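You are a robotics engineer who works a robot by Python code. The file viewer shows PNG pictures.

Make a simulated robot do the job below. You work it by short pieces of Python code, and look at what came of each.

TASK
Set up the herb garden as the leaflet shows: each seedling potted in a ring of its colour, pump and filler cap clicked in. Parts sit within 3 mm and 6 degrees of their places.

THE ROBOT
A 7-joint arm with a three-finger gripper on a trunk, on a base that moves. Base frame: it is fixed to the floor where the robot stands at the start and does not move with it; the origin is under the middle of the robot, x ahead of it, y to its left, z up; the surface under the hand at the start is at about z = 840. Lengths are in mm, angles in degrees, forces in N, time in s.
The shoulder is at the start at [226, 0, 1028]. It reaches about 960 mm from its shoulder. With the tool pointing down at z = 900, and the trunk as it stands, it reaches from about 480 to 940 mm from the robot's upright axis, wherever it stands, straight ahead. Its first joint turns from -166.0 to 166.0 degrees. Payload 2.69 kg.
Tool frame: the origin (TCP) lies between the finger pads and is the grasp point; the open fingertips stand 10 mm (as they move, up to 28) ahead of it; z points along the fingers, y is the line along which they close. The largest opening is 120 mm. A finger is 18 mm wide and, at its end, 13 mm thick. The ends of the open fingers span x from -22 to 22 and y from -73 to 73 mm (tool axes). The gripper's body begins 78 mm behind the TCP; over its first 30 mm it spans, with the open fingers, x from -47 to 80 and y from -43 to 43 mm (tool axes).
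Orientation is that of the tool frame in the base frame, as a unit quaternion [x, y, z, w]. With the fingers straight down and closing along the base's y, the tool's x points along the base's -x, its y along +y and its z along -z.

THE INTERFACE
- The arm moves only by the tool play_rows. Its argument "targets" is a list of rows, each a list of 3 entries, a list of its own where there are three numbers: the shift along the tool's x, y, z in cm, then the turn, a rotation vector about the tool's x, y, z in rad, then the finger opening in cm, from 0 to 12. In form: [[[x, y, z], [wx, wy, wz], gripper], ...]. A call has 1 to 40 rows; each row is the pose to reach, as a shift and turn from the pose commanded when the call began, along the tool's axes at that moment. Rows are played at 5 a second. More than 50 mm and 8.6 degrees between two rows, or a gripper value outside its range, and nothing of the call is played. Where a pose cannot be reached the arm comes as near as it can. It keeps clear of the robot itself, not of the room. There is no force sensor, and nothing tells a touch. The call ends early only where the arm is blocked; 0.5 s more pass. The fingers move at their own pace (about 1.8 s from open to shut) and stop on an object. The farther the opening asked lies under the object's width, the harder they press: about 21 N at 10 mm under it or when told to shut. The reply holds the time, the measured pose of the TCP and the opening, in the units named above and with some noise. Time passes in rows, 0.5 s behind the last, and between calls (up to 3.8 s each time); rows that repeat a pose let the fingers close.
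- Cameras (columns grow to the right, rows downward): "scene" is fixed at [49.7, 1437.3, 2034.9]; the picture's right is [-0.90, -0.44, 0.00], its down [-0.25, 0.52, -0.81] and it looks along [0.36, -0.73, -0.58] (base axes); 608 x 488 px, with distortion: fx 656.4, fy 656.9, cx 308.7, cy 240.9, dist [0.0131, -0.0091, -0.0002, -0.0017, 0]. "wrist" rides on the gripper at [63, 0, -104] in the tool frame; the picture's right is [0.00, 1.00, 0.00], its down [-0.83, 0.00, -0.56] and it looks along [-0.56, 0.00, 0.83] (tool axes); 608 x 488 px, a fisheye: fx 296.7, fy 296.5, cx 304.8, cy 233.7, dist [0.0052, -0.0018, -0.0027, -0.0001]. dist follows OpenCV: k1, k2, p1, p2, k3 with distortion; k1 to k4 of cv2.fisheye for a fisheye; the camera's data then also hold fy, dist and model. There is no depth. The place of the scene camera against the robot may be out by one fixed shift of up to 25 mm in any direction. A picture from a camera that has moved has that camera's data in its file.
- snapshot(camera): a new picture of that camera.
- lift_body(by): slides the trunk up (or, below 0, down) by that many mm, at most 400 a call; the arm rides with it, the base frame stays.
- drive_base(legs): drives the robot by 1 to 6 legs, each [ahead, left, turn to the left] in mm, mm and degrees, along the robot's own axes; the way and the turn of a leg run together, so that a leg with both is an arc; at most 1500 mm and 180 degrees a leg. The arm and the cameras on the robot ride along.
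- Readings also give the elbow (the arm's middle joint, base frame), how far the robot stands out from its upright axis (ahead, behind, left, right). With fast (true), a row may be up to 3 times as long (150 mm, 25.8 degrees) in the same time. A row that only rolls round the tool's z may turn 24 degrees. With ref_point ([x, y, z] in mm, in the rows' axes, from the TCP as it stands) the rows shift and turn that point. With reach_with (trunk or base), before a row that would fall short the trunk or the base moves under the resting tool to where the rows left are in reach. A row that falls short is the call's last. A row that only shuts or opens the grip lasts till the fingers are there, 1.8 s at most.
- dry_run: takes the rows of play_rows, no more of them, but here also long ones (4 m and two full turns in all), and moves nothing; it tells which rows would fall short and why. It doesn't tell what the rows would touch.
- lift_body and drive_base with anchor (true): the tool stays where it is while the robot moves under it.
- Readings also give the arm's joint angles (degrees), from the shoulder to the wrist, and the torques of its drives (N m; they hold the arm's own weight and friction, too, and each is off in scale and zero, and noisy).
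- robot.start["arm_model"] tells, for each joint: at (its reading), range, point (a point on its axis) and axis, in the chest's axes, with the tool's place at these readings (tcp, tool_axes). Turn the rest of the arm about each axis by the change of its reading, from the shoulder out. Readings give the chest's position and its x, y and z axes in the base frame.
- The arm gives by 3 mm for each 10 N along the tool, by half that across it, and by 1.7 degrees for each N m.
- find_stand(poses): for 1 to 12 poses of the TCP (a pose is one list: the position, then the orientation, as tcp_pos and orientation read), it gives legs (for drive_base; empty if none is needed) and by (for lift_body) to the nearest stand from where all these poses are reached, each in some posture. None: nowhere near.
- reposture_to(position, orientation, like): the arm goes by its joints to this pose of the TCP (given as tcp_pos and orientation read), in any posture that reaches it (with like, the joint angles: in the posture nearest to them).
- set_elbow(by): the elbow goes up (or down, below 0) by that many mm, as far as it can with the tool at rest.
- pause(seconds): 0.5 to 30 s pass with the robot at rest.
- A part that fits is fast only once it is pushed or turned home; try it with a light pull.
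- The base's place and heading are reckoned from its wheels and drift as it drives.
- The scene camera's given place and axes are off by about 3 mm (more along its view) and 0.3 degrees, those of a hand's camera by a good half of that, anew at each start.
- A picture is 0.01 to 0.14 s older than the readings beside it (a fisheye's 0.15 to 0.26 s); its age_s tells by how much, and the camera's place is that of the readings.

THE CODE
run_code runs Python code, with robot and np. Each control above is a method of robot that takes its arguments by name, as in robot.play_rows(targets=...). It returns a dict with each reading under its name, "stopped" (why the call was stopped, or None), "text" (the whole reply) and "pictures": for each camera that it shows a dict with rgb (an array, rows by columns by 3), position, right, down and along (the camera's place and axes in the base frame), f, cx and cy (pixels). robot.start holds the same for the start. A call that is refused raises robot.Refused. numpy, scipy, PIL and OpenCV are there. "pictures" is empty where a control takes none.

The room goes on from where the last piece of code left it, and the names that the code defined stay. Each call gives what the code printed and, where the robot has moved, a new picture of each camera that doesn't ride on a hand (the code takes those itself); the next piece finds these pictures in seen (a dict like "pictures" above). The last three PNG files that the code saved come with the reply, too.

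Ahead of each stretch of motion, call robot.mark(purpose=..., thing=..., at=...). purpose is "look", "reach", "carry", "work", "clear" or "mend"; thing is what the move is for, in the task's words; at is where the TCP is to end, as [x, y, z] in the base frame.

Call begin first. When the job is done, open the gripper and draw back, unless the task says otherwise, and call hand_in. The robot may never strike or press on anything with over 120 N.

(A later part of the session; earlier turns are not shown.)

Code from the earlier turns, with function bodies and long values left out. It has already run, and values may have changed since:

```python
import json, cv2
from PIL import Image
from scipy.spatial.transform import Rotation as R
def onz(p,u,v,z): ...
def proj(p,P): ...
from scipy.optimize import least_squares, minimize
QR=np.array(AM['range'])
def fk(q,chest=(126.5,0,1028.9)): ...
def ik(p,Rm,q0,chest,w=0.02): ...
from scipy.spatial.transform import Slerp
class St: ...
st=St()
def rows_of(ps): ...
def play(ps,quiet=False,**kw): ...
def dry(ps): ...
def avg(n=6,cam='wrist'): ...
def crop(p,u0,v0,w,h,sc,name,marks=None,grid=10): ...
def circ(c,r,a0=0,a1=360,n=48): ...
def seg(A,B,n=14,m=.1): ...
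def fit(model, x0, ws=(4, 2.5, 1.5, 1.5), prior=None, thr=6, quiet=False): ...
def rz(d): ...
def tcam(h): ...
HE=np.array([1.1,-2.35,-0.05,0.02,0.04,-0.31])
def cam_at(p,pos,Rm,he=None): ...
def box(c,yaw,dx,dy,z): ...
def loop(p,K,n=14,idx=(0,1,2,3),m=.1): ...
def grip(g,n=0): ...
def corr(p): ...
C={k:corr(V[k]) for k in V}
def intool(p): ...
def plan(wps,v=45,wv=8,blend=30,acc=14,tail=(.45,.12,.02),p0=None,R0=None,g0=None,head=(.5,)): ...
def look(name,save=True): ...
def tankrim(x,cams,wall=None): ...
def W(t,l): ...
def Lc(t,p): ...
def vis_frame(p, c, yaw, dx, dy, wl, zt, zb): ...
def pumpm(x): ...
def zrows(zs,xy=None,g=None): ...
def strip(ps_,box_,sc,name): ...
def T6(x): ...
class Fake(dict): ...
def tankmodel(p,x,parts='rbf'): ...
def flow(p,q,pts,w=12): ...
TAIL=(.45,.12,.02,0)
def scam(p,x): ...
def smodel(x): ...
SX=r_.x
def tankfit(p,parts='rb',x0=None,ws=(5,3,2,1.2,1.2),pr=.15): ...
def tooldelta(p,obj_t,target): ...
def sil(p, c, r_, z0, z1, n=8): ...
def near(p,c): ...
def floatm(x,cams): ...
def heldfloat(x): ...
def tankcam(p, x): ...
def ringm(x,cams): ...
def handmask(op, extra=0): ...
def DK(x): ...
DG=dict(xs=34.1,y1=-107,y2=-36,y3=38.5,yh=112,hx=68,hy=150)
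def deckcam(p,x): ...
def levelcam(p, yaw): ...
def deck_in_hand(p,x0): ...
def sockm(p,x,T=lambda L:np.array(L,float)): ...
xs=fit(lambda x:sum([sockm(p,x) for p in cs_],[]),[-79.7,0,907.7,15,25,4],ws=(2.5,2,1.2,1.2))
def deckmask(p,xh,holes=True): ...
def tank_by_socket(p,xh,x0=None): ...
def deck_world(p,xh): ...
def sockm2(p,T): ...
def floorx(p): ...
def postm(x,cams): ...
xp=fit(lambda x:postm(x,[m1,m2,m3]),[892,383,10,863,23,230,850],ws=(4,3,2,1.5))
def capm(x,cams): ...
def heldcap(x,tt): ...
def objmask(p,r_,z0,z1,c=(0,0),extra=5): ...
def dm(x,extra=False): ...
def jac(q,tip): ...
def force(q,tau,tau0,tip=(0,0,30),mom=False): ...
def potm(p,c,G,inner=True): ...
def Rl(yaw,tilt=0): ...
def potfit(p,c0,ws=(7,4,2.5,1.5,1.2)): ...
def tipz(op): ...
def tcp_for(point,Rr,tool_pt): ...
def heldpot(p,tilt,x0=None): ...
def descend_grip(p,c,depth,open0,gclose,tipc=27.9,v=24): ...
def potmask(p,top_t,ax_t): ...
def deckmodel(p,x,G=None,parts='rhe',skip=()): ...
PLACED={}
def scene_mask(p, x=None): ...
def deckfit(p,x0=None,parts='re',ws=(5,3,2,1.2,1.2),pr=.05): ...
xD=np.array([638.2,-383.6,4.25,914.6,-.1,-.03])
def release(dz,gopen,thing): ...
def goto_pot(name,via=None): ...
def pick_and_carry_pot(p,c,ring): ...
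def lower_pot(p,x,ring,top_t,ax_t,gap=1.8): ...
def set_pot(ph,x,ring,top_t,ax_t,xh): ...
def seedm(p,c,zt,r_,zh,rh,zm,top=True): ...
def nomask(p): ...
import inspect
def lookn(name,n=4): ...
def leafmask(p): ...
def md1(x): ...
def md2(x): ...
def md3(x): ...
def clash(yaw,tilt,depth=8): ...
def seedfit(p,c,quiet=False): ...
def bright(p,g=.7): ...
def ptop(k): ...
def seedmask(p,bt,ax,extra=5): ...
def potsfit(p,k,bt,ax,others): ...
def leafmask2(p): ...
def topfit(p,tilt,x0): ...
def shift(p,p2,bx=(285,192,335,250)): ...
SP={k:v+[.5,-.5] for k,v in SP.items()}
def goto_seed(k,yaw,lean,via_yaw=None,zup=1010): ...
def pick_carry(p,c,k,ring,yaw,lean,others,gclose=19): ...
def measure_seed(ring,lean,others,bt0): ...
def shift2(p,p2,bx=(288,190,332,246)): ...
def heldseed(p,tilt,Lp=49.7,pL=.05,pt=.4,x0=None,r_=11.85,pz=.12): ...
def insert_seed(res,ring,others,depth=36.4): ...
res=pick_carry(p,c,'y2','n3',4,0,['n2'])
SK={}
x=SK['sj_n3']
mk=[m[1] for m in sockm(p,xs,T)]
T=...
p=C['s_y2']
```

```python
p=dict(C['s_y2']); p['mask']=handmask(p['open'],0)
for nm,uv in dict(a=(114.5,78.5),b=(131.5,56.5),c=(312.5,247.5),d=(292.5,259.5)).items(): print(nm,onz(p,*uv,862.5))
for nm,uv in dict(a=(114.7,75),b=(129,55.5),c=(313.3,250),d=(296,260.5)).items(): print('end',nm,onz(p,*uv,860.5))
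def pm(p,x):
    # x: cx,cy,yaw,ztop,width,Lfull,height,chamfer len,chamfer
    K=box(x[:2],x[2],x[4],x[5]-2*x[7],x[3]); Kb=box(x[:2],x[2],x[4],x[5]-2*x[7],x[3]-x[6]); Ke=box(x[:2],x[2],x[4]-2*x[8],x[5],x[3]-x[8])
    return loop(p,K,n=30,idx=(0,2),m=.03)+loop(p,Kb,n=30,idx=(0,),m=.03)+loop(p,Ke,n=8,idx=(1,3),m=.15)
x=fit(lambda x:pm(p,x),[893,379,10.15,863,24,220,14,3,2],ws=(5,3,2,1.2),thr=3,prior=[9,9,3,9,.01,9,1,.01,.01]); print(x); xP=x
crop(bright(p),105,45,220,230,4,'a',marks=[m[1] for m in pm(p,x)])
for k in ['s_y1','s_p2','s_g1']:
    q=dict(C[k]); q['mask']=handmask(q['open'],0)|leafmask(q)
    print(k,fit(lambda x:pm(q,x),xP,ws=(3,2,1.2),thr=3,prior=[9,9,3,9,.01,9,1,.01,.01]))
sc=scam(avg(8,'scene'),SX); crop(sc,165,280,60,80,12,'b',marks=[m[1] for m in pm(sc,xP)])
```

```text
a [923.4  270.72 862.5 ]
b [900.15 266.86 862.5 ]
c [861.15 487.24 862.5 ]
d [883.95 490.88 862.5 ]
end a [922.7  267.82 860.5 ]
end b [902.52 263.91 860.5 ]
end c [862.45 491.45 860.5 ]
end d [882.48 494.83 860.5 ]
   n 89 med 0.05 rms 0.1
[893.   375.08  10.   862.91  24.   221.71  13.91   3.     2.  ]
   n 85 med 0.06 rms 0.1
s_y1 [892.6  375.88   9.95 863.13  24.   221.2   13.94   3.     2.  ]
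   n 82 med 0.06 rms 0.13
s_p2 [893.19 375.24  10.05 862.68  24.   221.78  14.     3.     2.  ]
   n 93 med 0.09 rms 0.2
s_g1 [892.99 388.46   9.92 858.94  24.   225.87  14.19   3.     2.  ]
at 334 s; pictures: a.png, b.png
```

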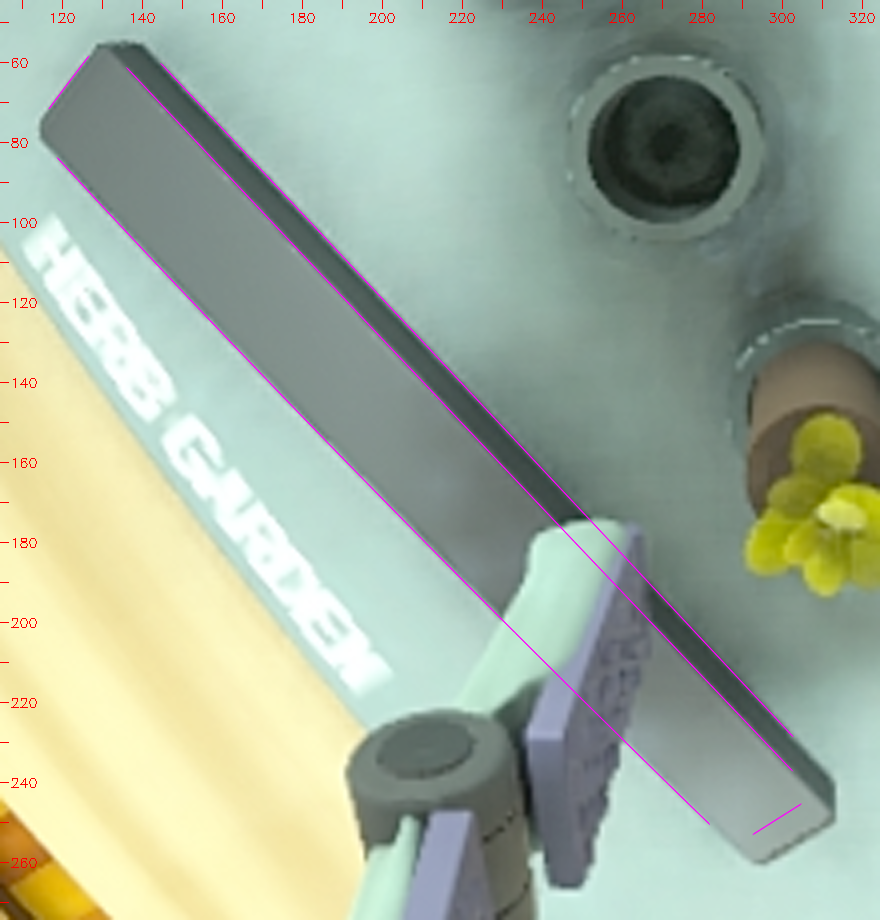

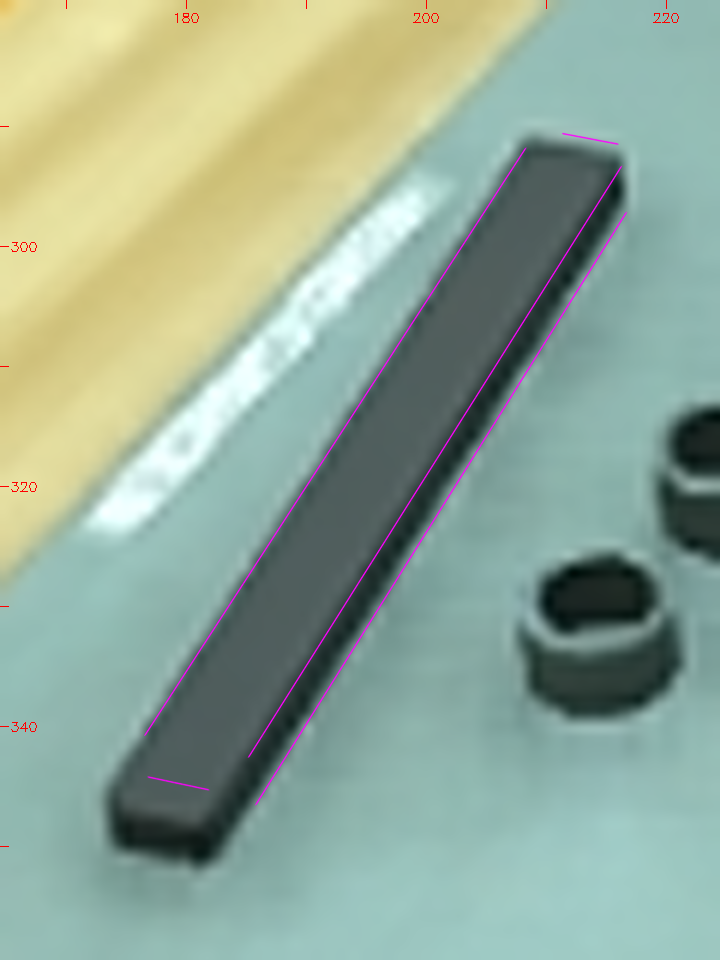

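```python
print(QR.T)
PC=np.array([892.5,379.5,856.]); PY=10.0
SKW=np.array([558.6,-389.2,909.]); SY=4.3
def post_poses(opt,th,g=115,hz=12):
    # returns pick pose and place pose; tip centre lies on the post's axis, g from the lower end
    if opt=='A': Rk=Rl(100,th); u=rz(PY)@[0,1,0]
    if opt=='A2': Rk=Rl(-80,th); u=rz(PY)@[0,-1,0]
    if opt=='B': Rk=Rl(-80,-th); u=rz(PY)@[0,1,0]
    if opt=='B2': Rk=Rl(100,-th); u=rz(PY)@[0,-1,0]
    n=np.array([0,0,1.]); F0=np.stack([u,n,np.cross(u,n)],1); u1=np.array([0,0,-1.]); n1=rz(SY)@[-1,0,0]; F1=np.stack([u1,n1,np.cross(u1,n1)],1)
    D=R.from_matrix(F1@F0.T); Rp=D*Rk
    tip=PC+u*(115-g); pk=tcp_for(tip,Rk,[0,0,28.1]); pl=tcp_for(SKW+[0,0,g+hz],Rp,[0,0,28.1])
    return pk,Rk,pl,Rp
def simpath(ps,q,ch,every=3,pr=True):
    out=[]
    for i,(p_,r_,g) in enumerate(ps):
        q,e=ik(p_,r_.as_matrix(),q,ch); out.append(np.r_[q,e])
        if pr and (i%every==0 or i==len(ps)-1): print('  ',i,p_.round(),q.round(),round(e,1),'elbow',fk(q,ch)[2][3].round())
    return np.array(out)
ch=st.r['chest position']; q0=np.array(st.r['joint angles'])
for opt in ('A','A2','B','B2'):
    pk,Rk,pl,Rp=post_poses(opt,12)
    ps=plan([((st.p[0],st.p[1],1010),None,None),((700,-60,1018),Slerp([0,1],R.concatenate([st.R,Rk]))(.4),None),(pk+[0,0,60],Rk,None),(pk,Rk,None)])
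    o=simpath(ps,q0,ch,pr=False); print(opt,'pick',o[-1].round(),o[:,7].max().round(1),'rot',np.degrees((Rp*Rk.inv()).magnitude()).round())
    ps=plan([(pk+[0,0,60],Rk,None),((660,-40,1060),Slerp([0,1],R.concatenate([Rk,Rp]))(.75),None),(pl+[0,50,30],Rp,None),(pl,Rp,None),(pl-[0,0,62],Rp,None)],p0=pk,R0=Rk)
    o=simpath(ps,o[-1,:7],ch,every=4)
```

```text
[[-164.  -66. -147.    2. -164. -115. -172.]
 [ 164.  124.  147.  147.  164.  115.  172.]]
A pick [ 17.  97. -87.  72. 104. -87. -44.   0.] 0.0 rot 117.0
   0 [894. 374. 890.] [ 17.  98. -86.  72. 105. -87. -44.] 0.0 elbow [ 671.   50. 1080.]
   4 [860. 314. 960.] [ 27. 106. -82.  87. 103. -91. -46.] 0.0 elbow [ 643.   -6. 1131.]
   8 [ 778.  168. 1001.] [ 56. 111. -70. 123.  92. -91. -57.] 0.0 elbow [ 531. -139. 1169.]
   12 [ 695.   23. 1042.] [ 92.  96. -52. 147.  81. -86. -90.] 1.8 elbow [ 334. -238. 1092.]
   16 [ 621. -131. 1064.] [ 123.   68.  -48.  145.   88.  -71. -149.] 0.0 elbow [ 156. -183.  914.]
   20 [ 553. -290. 1070.] [ 111.   52.  -25.  128.   90.  -89. -172.] 80.7 elbow [ 226. -172.  835.]
   24 [ 531. -391. 1001.] [ 136.  116. -112.   98.   27.   52. -109.] 0.0 elbow [ 103. -133. 1175.]
   28 [ 531. -391.  980.] [ 136.  114. -113.   98.   27.   51. -111.] 0.0 elbow [ 101. -138. 1162.]
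A2 pick [   0.  110. -110.   63.  109.  -92.  137.    0.] 0.0 rot 123.0
   0 [891. 385. 890.] [   0.  111. -109.   62.  109.  -92.  137.] 0.0 elbow [ 660.  150. 1145.]
   4 [858. 324. 960.] [  20.  121. -100.   85.  113.  -84.  150.] 0.0 elbow [ 623.   43. 1210.]
   8 [ 779.  178. 1000.] [ 68. 121. -75. 123. 108. -63. 172.] 0.0 elbow [ 463. -151. 1224.]
   12 [ 700.   33. 1040.] [114. 110. -62. 141. 112. -43. 171.] 0.0 elbow [ 215. -198. 1170.]
   16 [ 625. -122. 1063.] [135.  85. -62. 136. 119. -49. 155.] 0.0 elbow [  88. -160. 1015.]
   20 [ 555. -286. 1070.] [139.  73. -62. 116. 127. -58. 141.] 0.0 elbow [  77. -136.  943.]
   24 [ 531. -391. 1002.] [135.  67. -64.  98. 127. -63. 128.] 0.0 elbow [ 105. -144.  902.]
   28 [ 531. -391.  980.] [135.  65. -66.  98. 126. -63. 126.] 0.0 elbow [ 106. -138.  889.]
B pick [  14.  113. -110.   72.  128.  -72.  129.    0.] 0.0 rot 117.0
   0 [894. 374. 890.] [  14.  113. -109.   72.  128.  -73.  129.] 0.0 elbow [ 652.   68. 1162.]
   4 [860. 314. 960.] [  26.  124. -102.   87.  124.  -74.  127.] 0.0 elbow [ 606.   16. 1225.]
   8 [ 778.  168. 1001.] [ 61. 124. -76. 123. 100. -77. 122.] 0.0 elbow [ 493. -121. 1238.]
   12 [ 695.   23. 1042.] [100. 107. -54. 147.  84. -73.  91.] 1.9 elbow [ 289. -221. 1152.]
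   16 [ 621. -131. 1064.] [129.  75. -53. 145.  91. -62.  31.] 0.0 elbow [ 118. -173.  957.]
   20 [ 553. -290. 1070.] [131.  60. -49. 118. 109. -69. -20.] 0.0 elbow [ 127. -145.  871.]
   24 [ 531. -391. 1001.] [126.  55. -48.  98. 113. -75. -45.] 0.0 elbow [ 158. -148.  845.]
   28 [ 531. -391.  980.] [127.  53. -49.  98. 112. -75. -47.] 0.0 elbow [ 160. -140.  832.]
B2 pick [  2. 103. -97.  63.  97. -99. -41.   0.] 0.0 rot 123.0
   0 [891. 385. 890.] [  2. 104. -97.  62.  97. -99. -41.] 0.0 elbow [ 671.  141. 1109.]
   4 [858. 324. 960.] [ 21. 110. -87.  85. 101. -95. -27.] 0.0 elbow [ 648.   30. 1152.]
   8 [ 779.  178. 1000.] [ 62. 103. -67. 123.  96. -82.  -4.] 0.0 elbow [ 513. -171. 1127.]
   12 [ 700.   33. 1040.] [ 95.  82. -52. 141.  95. -76.  -1.] 0.0 elbow [ 312. -243. 1004.]
   16 [ 625. -122. 1063.] [116.  61. -45. 136. 102. -76. -14.] 0.0 elbow [ 195. -186.  879.]
   20 [ 555. -286. 1070.] [122.  55. -40. 116. 108. -79. -27.] 0.0 elbow [ 172. -157.  845.]
   24 [ 531. -391. 1002.] [121.  51. -40.  98. 107. -81. -43.] 0.0 elbow [ 186. -150.  826.]
   28 [ 531. -391.  980.] [121.  49. -41.  98. 106. -81. -45.] 0.0 elbow [ 188. -141.  814.]
at 334 s; pictures: none, as the robot has not moved
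```

```python
pk,Rk,pl,Rp=post_poses('A2',12); print(pk,pl,np.degrees((Rp*Rl(-176,-78).inv()).magnitude()))
def ik_el(p,Rm,q0,chest,ez):
    def f(q):
        pp,RR,pts=fk(q,chest); return np.r_[pp-p,300*R.from_matrix(RR@Rm.T).as_rotvec(),.05*(pts[3][2]-ez),.002*(q-q0)]
    r=least_squares(f,np.clip(q0,QR[:,0]+.1,QR[:,1]-.1),bounds=(QR[:,0],QR[:,1])); return r.x,np.linalg.norm(r.fun[:6])
q=np.array([135,67,-64,98,127,-63,128.])
for ez in (900,950,1000,1050,1100,1150,1200,1250):
    q,e=ik_el(pl,Rp.as_matrix(),q,ch,ez); print(ez,q.round(),round(e,1),fk(q,ch)[2][3].round())
def wps_post(pk,Rk,pl,Rp):
    return [(pk+[0,0,45],Rk,None),((800,200,1010),Rl(-100,-10),None),((690,-30,1060),Rl(-135,-50),None),(pl+[10,120,40],Rl(-170,-76),None),(pl+[0,25,25],Rp,None),(pl,Rp,None)]
w1=[((st.p[0],st.p[1],1010),None,None),((700,-60,1018),Rl(-35,4),None),(pk+[-10,-20,80],Rk,None),(pk,Rk,None)]
allw=w1+wps_post(pk,Rk,pl,Rp)+[(pl-[0,0,62],Rp,None)]
rows=[]; Rc=st.R; pc=st.p
for p_,r_,g in allw:
    Rc=Rc if r_ is None else r_; rows.append((np.array(p_,float),Rc,40))
print(robot.dry_run(targets=rows_of(rows))['text'])
ps=plan(allw,blend=10); o=simpath(ps,q0,ch,every=3)
```

```text
[891.49 385.25 883.49] [ 531.19 -391.26 1041.84] 0.2999999999999905
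900 [130.  66. -55.  97. 122. -68. 135.] 0.0 [ 124. -158.  900.]
950 [136.  75. -67.  97. 135. -60. 127.] 0.0 [  91. -151.  950.]
1000 [139.  84. -75.  97. 148. -54. 119.] 0.0 [  72. -144. 1000.]
1050 [140.  93. -83.  97. 162. -51. 109.] 0.0 [  65. -138. 1050.]
1100 [140.  94. -84.  97. 164. -50. 107.] 0.1 [  65. -138. 1056.]
1150 [140.  94. -84.  97. 164. -50. 107.] 0.3 [  65. -138. 1056.]
1200 [140.  94. -84.  97. 164. -50. 107.] 0.5 [  65. -138. 1056.]
1250 [140.  94. -84.  97. 164. -50. 107.] 0.6 [  65. -138. 1056.]
every row is in reach
   0 [ 600. -347.  967.] [ 104.  103.  -78.   87.  103. -102.  -18.] 0.0 elbow [ 269. -228. 1120.]
   3 [ 613. -309. 1011.] [ 103.  107.  -75.   90.  108. -104.   -8.] 0.0 elbow [ 275. -221. 1146.]
   6 [ 657. -184. 1015.] [100. 112. -73. 105. 115. -97.  28.] 0.0 elbow [ 295. -212. 1176.]
   9 [ 700.  -60. 1018.] [ 90. 121. -74. 112. 121. -90.  62.] 0.0 elbow [ 353. -186. 1223.]
   12 [ 752.   61. 1002.] [ 69. 124. -79. 111. 119. -88.  92.] 0.0 elbow [ 455. -146. 1236.]
   15 [803. 182. 987.] [ 44. 124. -89. 100. 116. -89. 116.] 0.0 elbow [ 558.  -64. 1231.]
   18 [855. 303. 971.] [  18.  121. -100.   80.  114.  -94.  131.] 0.0 elbow [ 628.   56. 1207.]
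   21 [889. 381. 902.] [   1.  111. -108.   63.  109.  -93.  137.] 0.0 elbow [ 659.  144. 1150.]
   24 [863. 328. 954.] [  16.  118. -101.   77.  116.  -91.  144.] 0.0 elbow [ 638.   63. 1190.]
   27 [ 809.  218. 1002.] [ 46. 121. -86.  97. 125. -83. 150.] 0.0 elbow [ 558.  -79. 1216.]
   30 [ 759.  114. 1029.] [ 76. 113. -71. 113. 127. -73. 154.] 0.0 elbow [ 428. -191. 1182.]
   33 [ 710.   11. 1051.] [100.  99. -63. 121. 129. -67. 154.] 0.0 elbow [ 287. -235. 1103.]
   36 [ 649.  -97. 1066.] [120.  86. -60. 124. 130. -66. 151.] 0.0 elbow [ 167. -210. 1021.]
   39 [ 579. -209. 1076.] [133.  75. -58. 120. 129. -65. 147.] 0.0 elbow [  98. -158.  953.]
   42 [ 535. -330. 1073.] [136.  70. -58. 107. 127. -64. 140.] 0.0 elbow [  94. -144.  923.]
   45 [ 531. -391. 1002.] [133.  64. -61.  98. 124. -66. 130.] 0.0 elbow [ 114. -145.  890.]
   48 [ 531. -391.  980.] [134.  62. -63.  98. 123. -66. 128.] 0.0 elbow [ 115. -139.  877.]
   49 [ 531. -391.  980.] [134.  62. -63.  98. 123. -66. 128.] 0.0 elbow [ 115. -139.  877.]
at 334 s; pictures: scene
```

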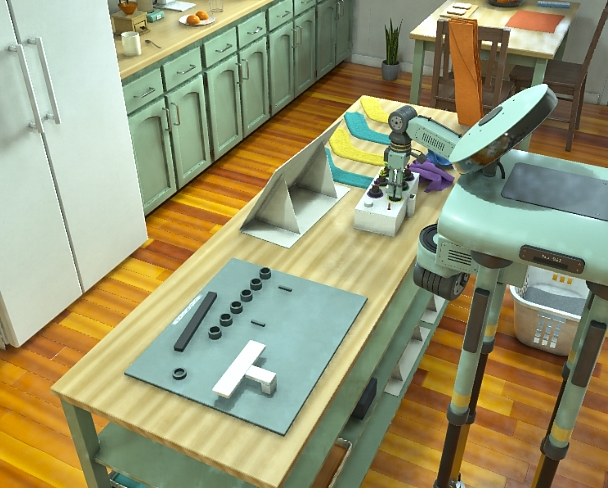

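```python
release(0,42,'yellow seedling'); PLACED['n3']='seed'
pk,Rk,pl,Rp=post_poses('A2',12,g=110)
robot.mark(purpose='reach',thing='lamp post',at=[float(a) for a in pk])
ps=plan([((st.p[0],st.p[1],1010),None,None),((700,-60,1018),Rl(-32,4),42),(pk+[-22,-50,85],Rl(-78,12),44),(pk+[0,0,35],Rk,44)],tail=TAIL,blend=18)
t=dry(ps); print(t)
if 'every row' in t:
    play(ps); p=look('po1')
```

```text
every row is in reach
t 340.3 tcp [892.4, 381.8, 917.3] err [ 0.05  1.47 -1.19] rot [-0.05 -0.07  0.2 ] open 43.6 stopped None
  q [1.8, 106.5, -97.3, 60.9, 99.7, -100.8, 137.1] tau [0.91, 23.75, 9.51, 0.77, -0.2, -0.13, 0.05] base [90.9, 120.1, 0.2] chest [218.2, 117.4, 1028.0]
po1 snap-cmd [-0.88  1.05 -0.89] [-0.02 -0.02  0.32]
at 340 s; pictures: scene, v.png
```

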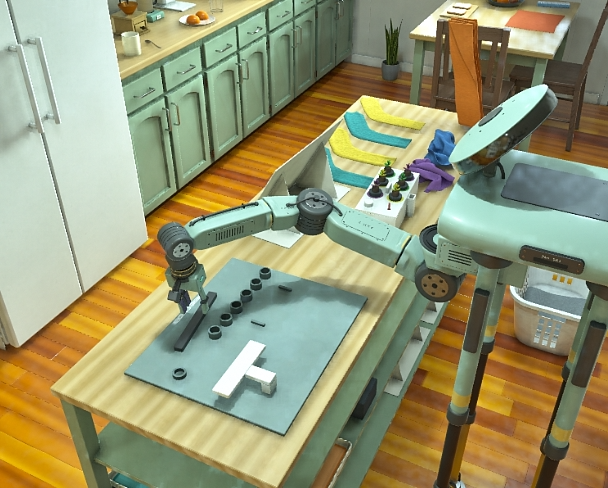

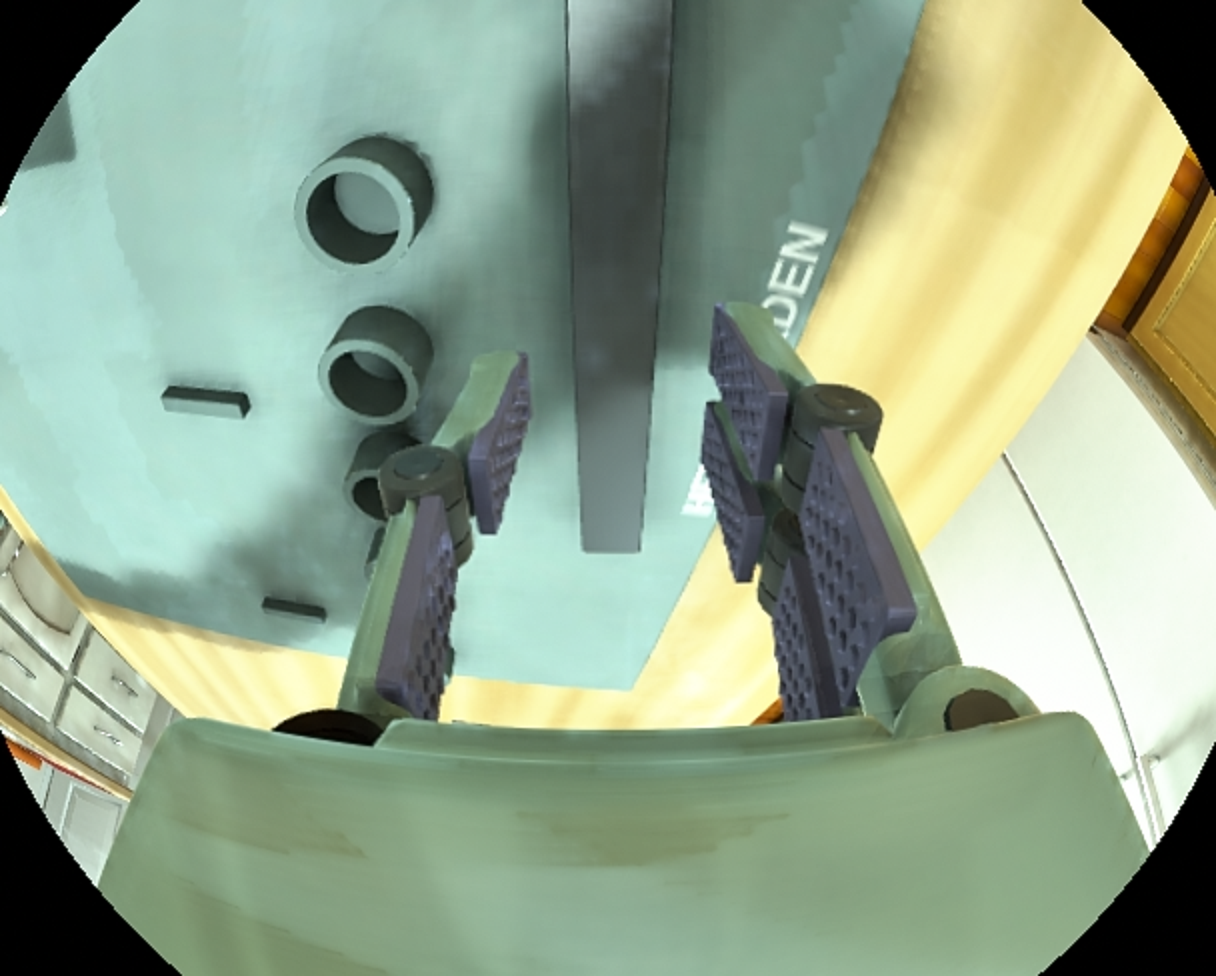

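```python
p=C['po1']; p['mask']=handmask(p['open'],-2)
def pm2(p,x):
    # x: lower end centre x,y, yaw, z of top face
    u=rz(x[2])@[0,1,0]; w=rz(x[2])@[1,0,0]; E=np.array([x[0],x[1],x[3]])
    return [(p,seg(E+u*5+w*s*12,E+u*195+w*s*12,60,0)) for s in (-1,1)]+[(p,seg(E-w*10-[0,0,1.8],E+w*10-[0,0,1.8],10,.1))]
x=fit(lambda x:pm2(p,x),[912.6,266,10,863],ws=(4,2.5,1.5,1.2),thr=3); print(x); xE=x
def hm(x): 
    o=[]
    for c in (x[:2],x[2:4]): o+=[(p,circ([*c,x[4]],17,0,350,36)),(p,circ([*c,x[4]],13,0,350,30)),(p,circ([*c,x[5]],17,near(p,c)-70,near(p,c)+70,14))]
    return o
h=fit(hm,[*SP['y2'],*SP['y1'],868,849],thr=3); print(h)
crop(bright(p),140,50,220,240,4,'a',marks=[m[1] for m in pm2(p,xE)+hm(h)])
```

```text
n 125 med 0.16 rms 0.26
[910.53 269.37  10.06 864.55]
   n 155 med 0.19 rms 0.35
[818.52 401.86 819.53 346.77 868.25 848.73]
at 340 s; pictures: a.png
```

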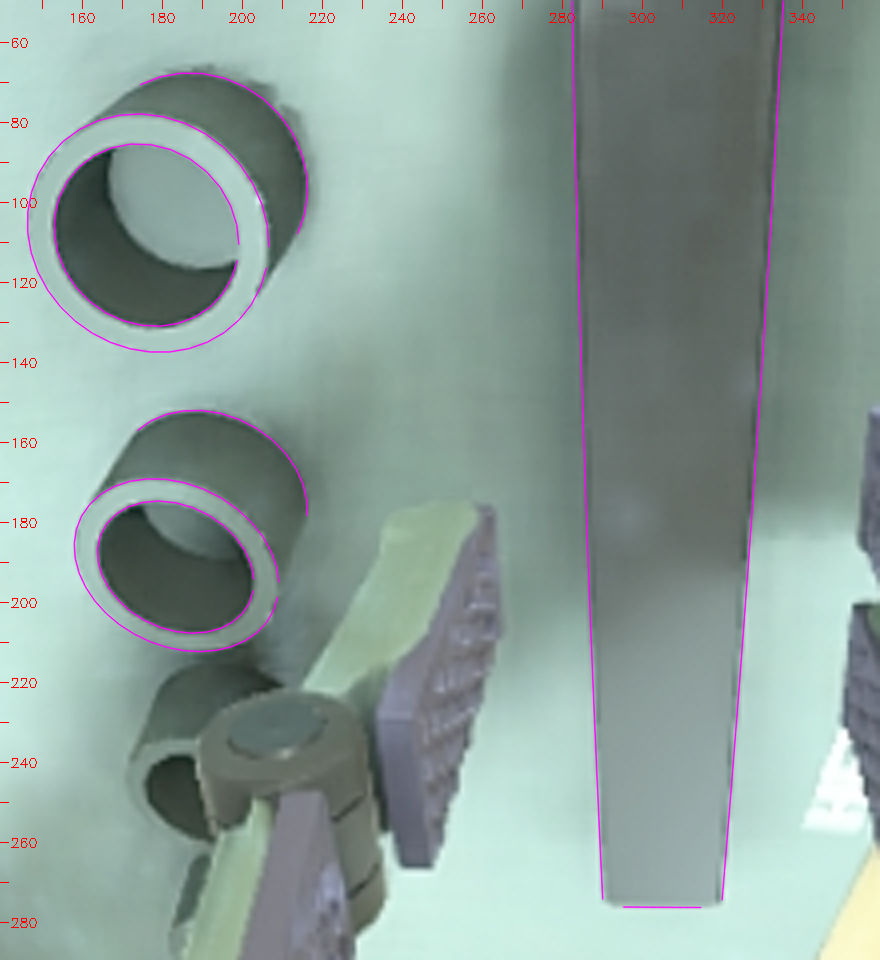

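```python
x=fit(lambda x:pm2(p,x),[911.3,267,10,862.8],ws=(3,2,1.5,1.2),thr=3,prior=[9,9,9,.005]); print(x); xE=x
u=rz(xE[2])@[0,1,0]; tip=np.r_[xE[:2],855.0]+u*110
tgt=st.p+tooldelta(p,[0,0,28.1],tip); print(tgt-st.p)
Rk2=R.from_euler('z',xE[2]-10-.3,degrees=True)*Rk
ps=plan([((tgt[0],tgt[1],tgt[2]+18),Rk2,40),(tgt,Rk2,36)],v=20,acc=9,blend=6,tail=(.4,.1)); play(ps,quiet=True)
r=grip(8,2)
p=look('po2')
```

```text
n 123 med 0.21 rms 0.33
[910.99 267.    10.07 862.8 ]
[ -0.77  -0.31 -35.11]
t 343.3 tcp [892.4, 380.7, 881.8] err [ 0.82  0.68 -1.57] rot [-0.04 -0.27  0.13] open 24.0 stopped None
  q [2.5, 103.6, -97.8, 63.1, 97.7, -98.5, 139.1] tau [0.4, 23.5, 9.52, 0.8, -0.12, -0.3, 0.0] base [90.9, 120.1, 0.2] chest [218.2, 117.4, 1028.0]
po2 snap-cmd [-0.51  0.73  0.23] [-0.02 -0.07  0.  ]
at 343 s; pictures: scene, v.png
```

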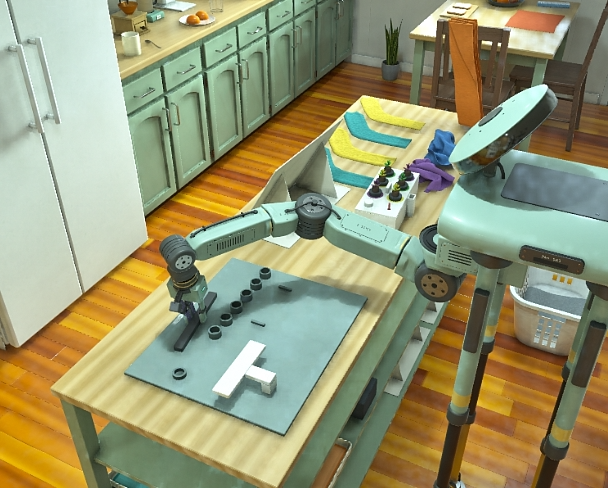

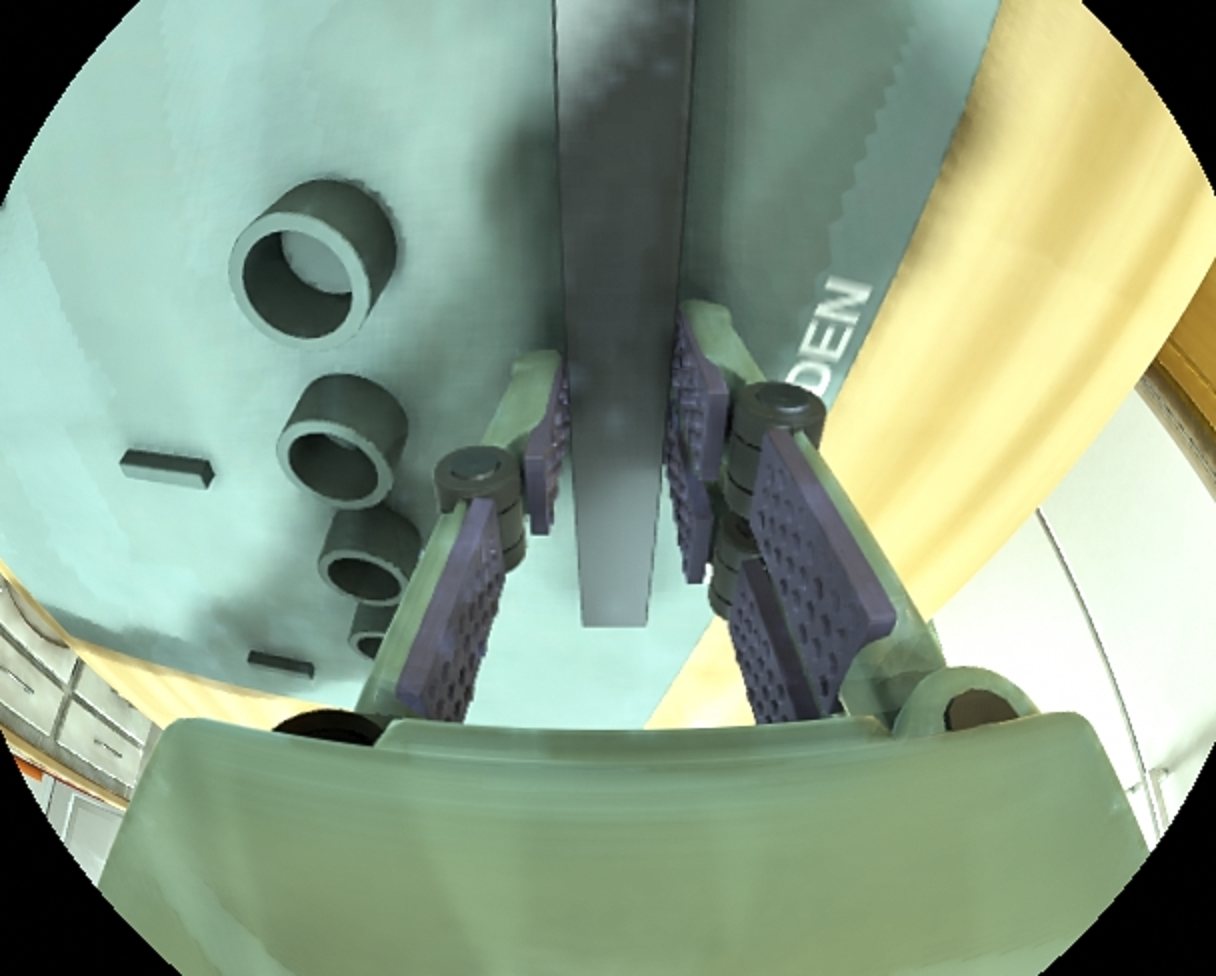

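```python
p=C['po2']; p['mask']=handmask(p['open'],-4)
h=fit(hm,h,thr=3); print(h)
x=fit(lambda x:pm2(p,x),[*xE[:3],h[5]+14],ws=(3,2,1.5,1.2),thr=3,prior=[9,9,9,.005]); print(x)
print(fit(lambda x:pm2(p,x),x,ws=(1.5,1.2),thr=3))
Et=p['tR'].T@(np.array([x[0],x[1],x[3]-7])-p['tp'])      # centre of lower end, tool frame
ut=p['tR'].T@(rz(x[2])@[0,1,0]); nt=p['tR'].T@[0,0,1.]; print(Et,ut,nt)
Ft=np.stack([nt,np.cross(ut,nt),ut],1)   # post frame in tool: x=face toward hand, z=up
def post_tcp(Epos,yaw,Ft=Ft,Et=Et):
    Rw=R.from_matrix(rz(yaw+180)@Ft.T); return np.array(Epos)-Rw.apply(Et),Rw
pl,Rp=post_tcp(SKW+[0,0,14],SY); print(pl,np.degrees((Rp*Rl(-175.7,-78).inv()).as_rotvec()))
robot.mark(purpose='carry',thing='lamp post',at=[float(a) for a in pl-[0,0,64]])
wp=[(st.p+[0,0,50],None,None),((800,200,1005),Rl(-102,-8),None),((680,-30,1060),Rl(-137,-50),None),(pl+[0,125,36],Rl(-171,-76),None),(pl+[0,25,20],Rp,None),(pl,Rp,None)]
ps=plan(wp,v=40,wv=7.5,acc=12,blend=18,tail=TAIL,head=(.4,.7)); print(len(ps))
for i,(p_,r_,g) in enumerate(ps):
    if i%3==0: print(i,p_.round(),(p_+r_.apply(Et)).round(),(p_+r_.apply(Et+230*ut)).round())
print(dry(ps)); PS=ps
```

```text
n 158 med 0.19 rms 0.39
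[818.84 401.84 819.71 346.86 869.91 850.58]
   n 98 med 0.27 rms 0.59
[910.33 267.57   9.54 864.58]
   n 95 med 0.32 rms 0.43
[911.06 263.92   9.62 862.53]
[-106.85   -0.26   49.4 ] [ 0.98  0.   -0.21] [-0.21  0.   -0.98]
[ 532.62 -390.91 1037.8 ] [-0.24  0.02 -0.06]
33
0 [892. 380. 888.] [911. 267. 862.] [873. 494. 862.]
3 [891. 378. 929.] [910. 265. 903.] [872. 492. 903.]
6 [845. 289. 970.] [843. 180. 924.] [849. 407. 964.]
9 [ 796.  192. 1007.] [774.  97. 941.] [ 823.  306. 1025.]
12 [ 748.  100. 1029.] [719.  32. 938.] [ 795.  196. 1079.]
15 [ 700.    9. 1051.] [673. -27. 942.] [ 756.   75. 1130.]
18 [ 645.  -87. 1063.] [631. -99. 947.] [ 699.  -47. 1161.]
21 [ 584. -184. 1069.] [ 588. -186.  951.] [ 627. -165. 1177.]
24 [ 533. -285. 1071.] [ 555. -281.  955.] [ 562. -281. 1185.]
27 [ 533. -377. 1049.] [ 559. -375.  934.] [ 559. -375. 1164.]
30 [ 533. -391. 1038.] [ 559. -389.  923.] [ 559. -389. 1153.]
every row is in reach
at 343 s; pictures: scene
```

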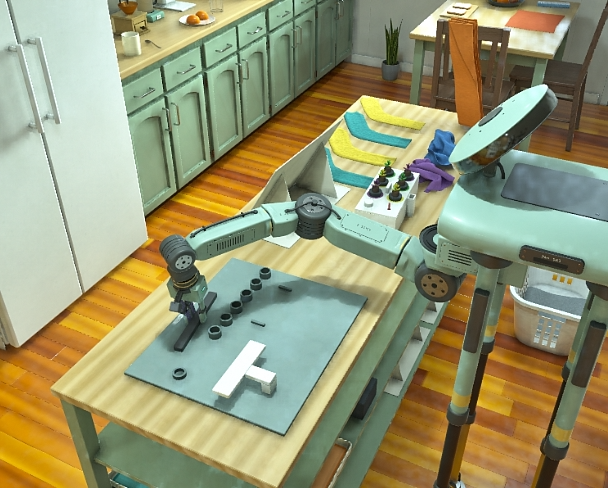

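```python
r=play(PS); print(r['elbow'])
p=look('po3')
```

```text
t 350.0 tcp [532.4, -389.9, 1037.5] err [-0.22  1.01 -0.3 ] rot [ 0.11 -0.17 -0.07] open 24.0 stopped None
  q [113.6, 51.9, -29.5, 97.6, 103.0, -86.0, 142.3] tau [0.72, 19.59, 6.97, 8.09, 1.12, 1.61, -0.04] base [90.9, 120.1, 0.2] chest [218.9, 116.9, 1028.9]
[213.0, -166.8, 830.3]
po3 snap-cmd [-1.49  3.08  0.27] [-0.01 -0.17 -0.03]
at 350 s; pictures: scene, v.png
```

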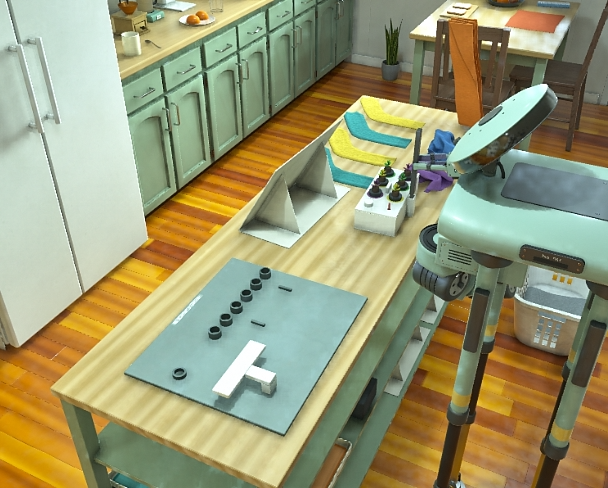

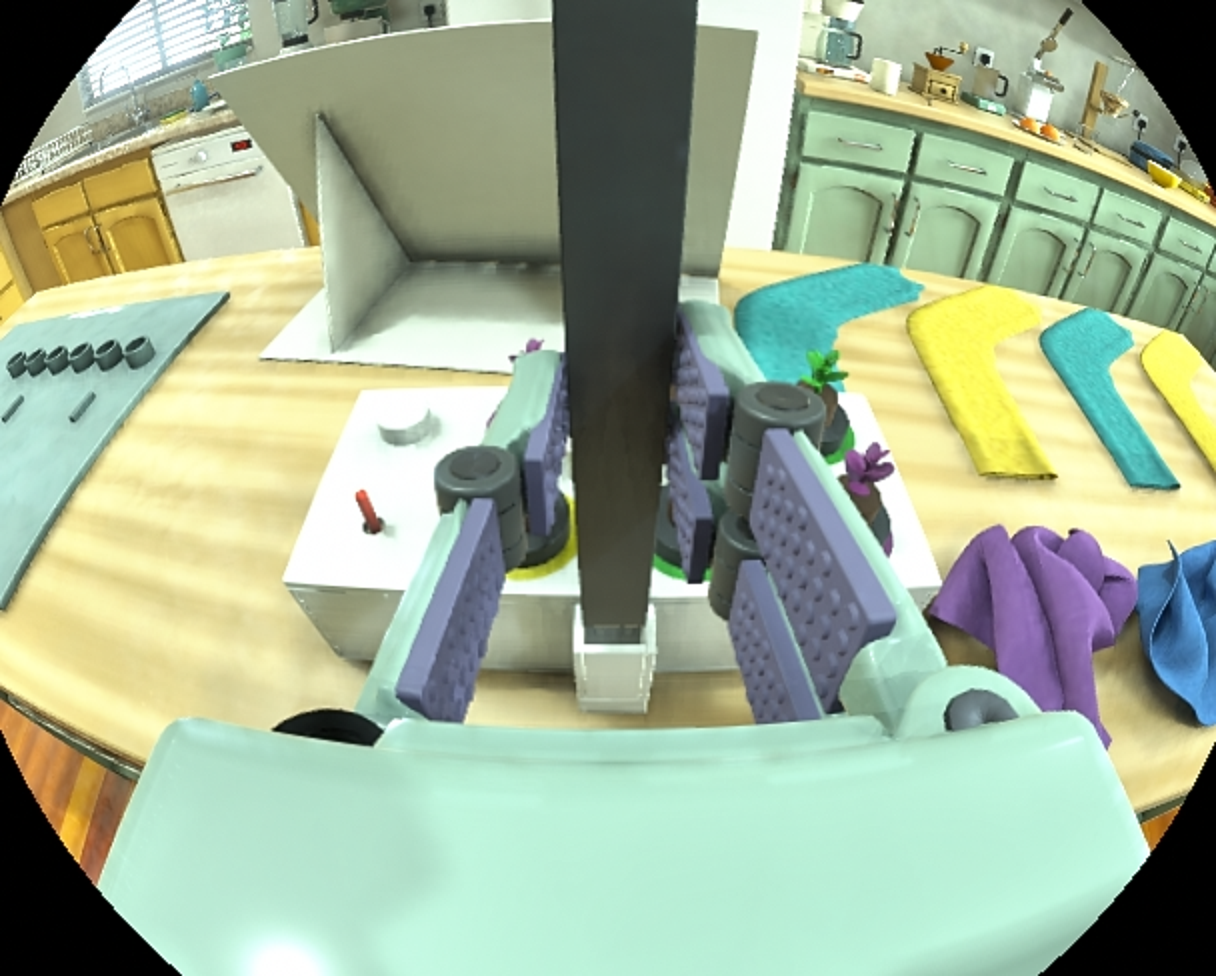

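```python
p=C['po3']
print('table edge',onz(p,2,345,843),onz(p,68,385,843),onz(p,605,394,843),onz(p,575,404,843))
p['mask']=handmask(p['open'],-4)
def heldpost(p,x0=None,prior=(2,2,.3,1,1,1)):
    q=intool(p); q['mask']=handmask(p['open'],-4)
    def fr(x):
        F=Ft@R.from_rotvec(np.radians([x[3],x[4],x[5]])).as_matrix(); return Et+Ft@x[:3],F
    def md(x):
        E,F=fr(x); T=lambda L:np.array(L,float)@F.T+E
        return [(q,T(seg([7,s*12,5],[7,s*12,200],70,0))) for s in (-1,1)]+[(q,T(seg([7,-10,3.3],[7,10,3.3],10,.1)))]
    x=fit(md,np.zeros(6) if x0 is None else x0,ws=(3,2,1.5,1.2),thr=4,prior=list(prior)); return x,fr(x),q,[m[1] for m in md(x)]
for pr in [(2,2,.3,1,1,.01),(2,2,3,1,1,.01),(.01,2,3,1,.01,.01)]:
    x,(E3,F3),q,mk=heldpost(p,prior=pr); print(x,E3)
x2,_,q2,_=heldpost(C['po2'],prior=(2,2,3,1,1,.01)); print('on mat',x2)
crop(p,275,290,65,75,14,'a')
crop(q,275,290,65,75,14,'b',marks=mk)
```

```text
table edge [464.12  27.89 843.  ] [ 459.61 -131.01  843.  ] [ 460.5  -778.61  843.  ] [ 463.87 -708.92  843.  ]
   n 118 med 0.14 rms 0.3
[-1.6   0.12 -0.43  0.23  0.15  0.  ] [-106.93   -0.15   51.05]
   n 119 med 0.14 rms 0.3
[-2.27  0.13 -1.64  0.24  0.45  0.  ] [-107.98   -0.13   51.95]
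   n 114 med 0.27 rms 0.39
[-0.01  0.15  2.31  0.25 -0.03  0.  ] [-104.59   -0.1    48.92]
   n 113 med 0.19 rms 0.33
on mat [ 2.01  0.13  2.96  0.19 -2.96  0.  ]
at 350 s; pictures: a.png, b.png
```

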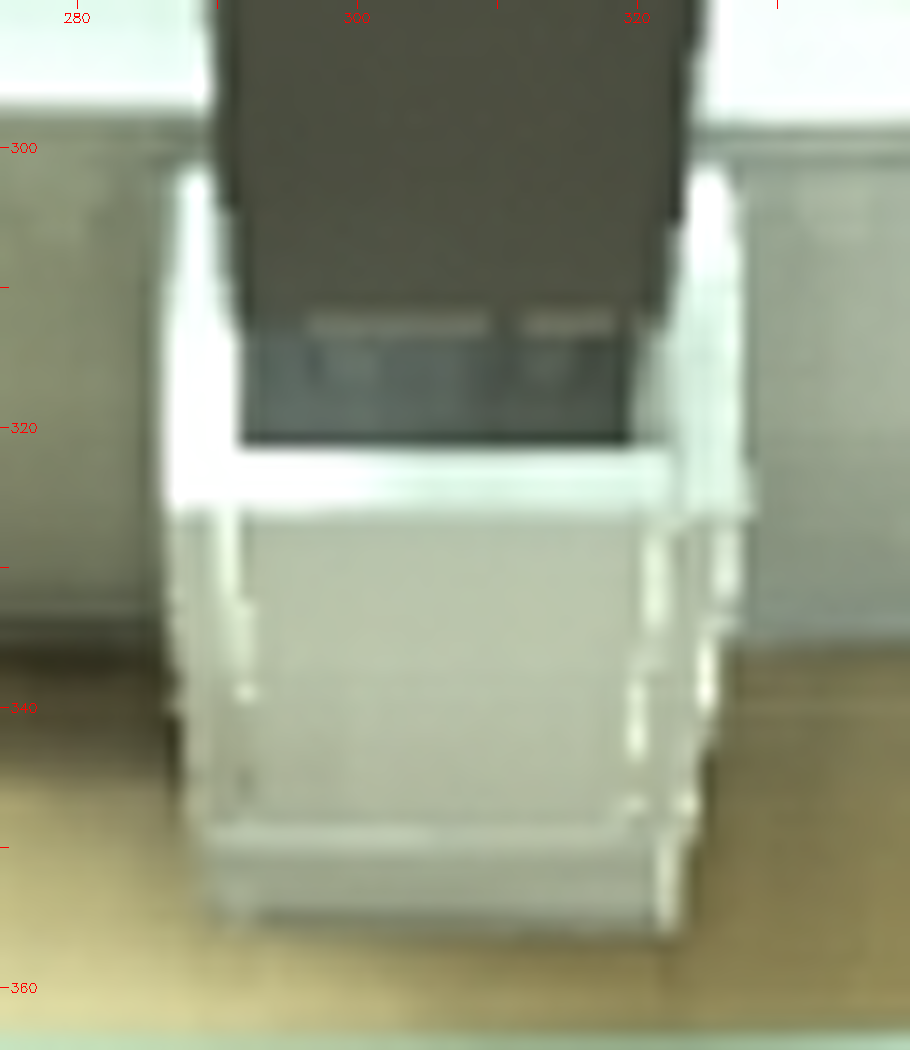

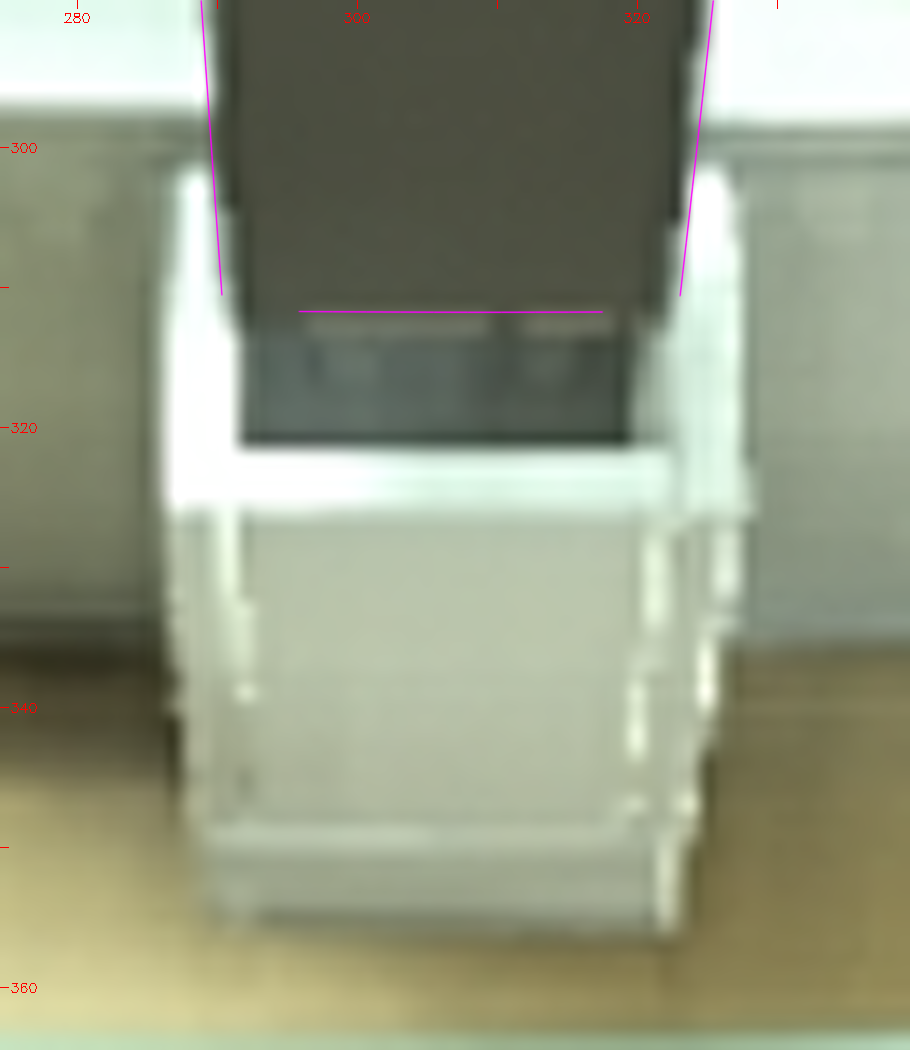

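```python
print(DG, xD)
def postmask(p,E,F,extra=5):
    m=np.zeros((488,608),np.uint8); P=np.array([[a,b,c] for a in (-7,7) for b in (-12,12) for c in np.linspace(0,200,8)])@F.T+E
    cv2.fillConvexPoly(m,cv2.convexHull(np.round(proj(tcam(HE),P)).astype(np.int32)),1); return cv2.dilate(m,np.ones((extra,extra),np.uint8))>0
p=C['po3']; p['mask']=handmask(p['open'],-2)|postmask(p,Et,Ft,3)
def tankm(p,x,deck=True):
    T=T6([x[0],x[1],x[2],x[3],0,0]); Ki=T(np.array(box(xs[:2],0,xs[3],xs[4],xs[2]))); Ko=T(np.array(box(xs[:2],0,xs[3]+2*xs[5],xs[4]+2*xs[5],xs[2])))
    o=[(p,seg(Ki[0],Ki[1],14,.1)),(p,seg(Ko[0],Ko[1],14,.15)),(p,seg(Ko[1],Ko[2],12,.1)),(p,seg(Ko[3],Ko[0],12,.1)),(p,seg(Ki[1],Ki[2],10,.08)[:4])]
    if deck:
        K=T(np.array(box([0,0],0,2*DG['hx'],2*DG['hy'],914.6)))
        o+=loop(p,K,n=30,idx=(1,3),m=.04)+loop(p,K,n=40,idx=(2,),m=.02)
    return o
for dk in (True,False):
    x=fit(lambda x:tankm(p,x,dk),[637.6,-382.5,4.3,.8],ws=(3,2,1.5,1.2),thr=3,prior=[9,9,1,3]); S=T6([*x,0,0])(np.array([[xs[0],xs[1],xs[2]]]))[0]
    print(x,S,tooldelta(p,Et,S))
    if dk: xT=x
Rw=p['tR']@Ft; print('post axes',Rw[:,2],np.degrees(np.arctan2(-Rw[1,0],-Rw[0,0])))
crop(p,130,180,350,190,3,'a',marks=[m[1] for m in tankm(p,xT)])
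crop(p,275,290,65,75,14,'b',marks=[m[1] for m in tankm(p,xT)])
```

```text
{'xs': 34, 'y1': -105, 'y2': -35, 'y3': 40, 'yh': 112, 'hx': 67.95, 'hy': 150.05, 'ro': 27.26, 'ri': 19.6, 'rz': 0.19, 'rh': 17.5, 'rc': 11.49, 'rs': 5.45, 'xh': 34} [ 638.2  -383.6     4.25  914.6    -0.1    -0.03]
   n 120 med 0.12 rms 0.28
[ 638.52 -380.9     4.17    1.91] [ 559.29 -386.7   910.39] [  1.84  -0.55 -12.97]
   n 59 med 0.12 rms 0.2
[ 637.45 -381.06    4.08    3.94] [ 558.22 -386.74  912.42] [  0.77  -0.59 -10.94]
post axes [-0.  0.  1.] 4.269482452417199
at 350 s; pictures: a.png, b.png
```

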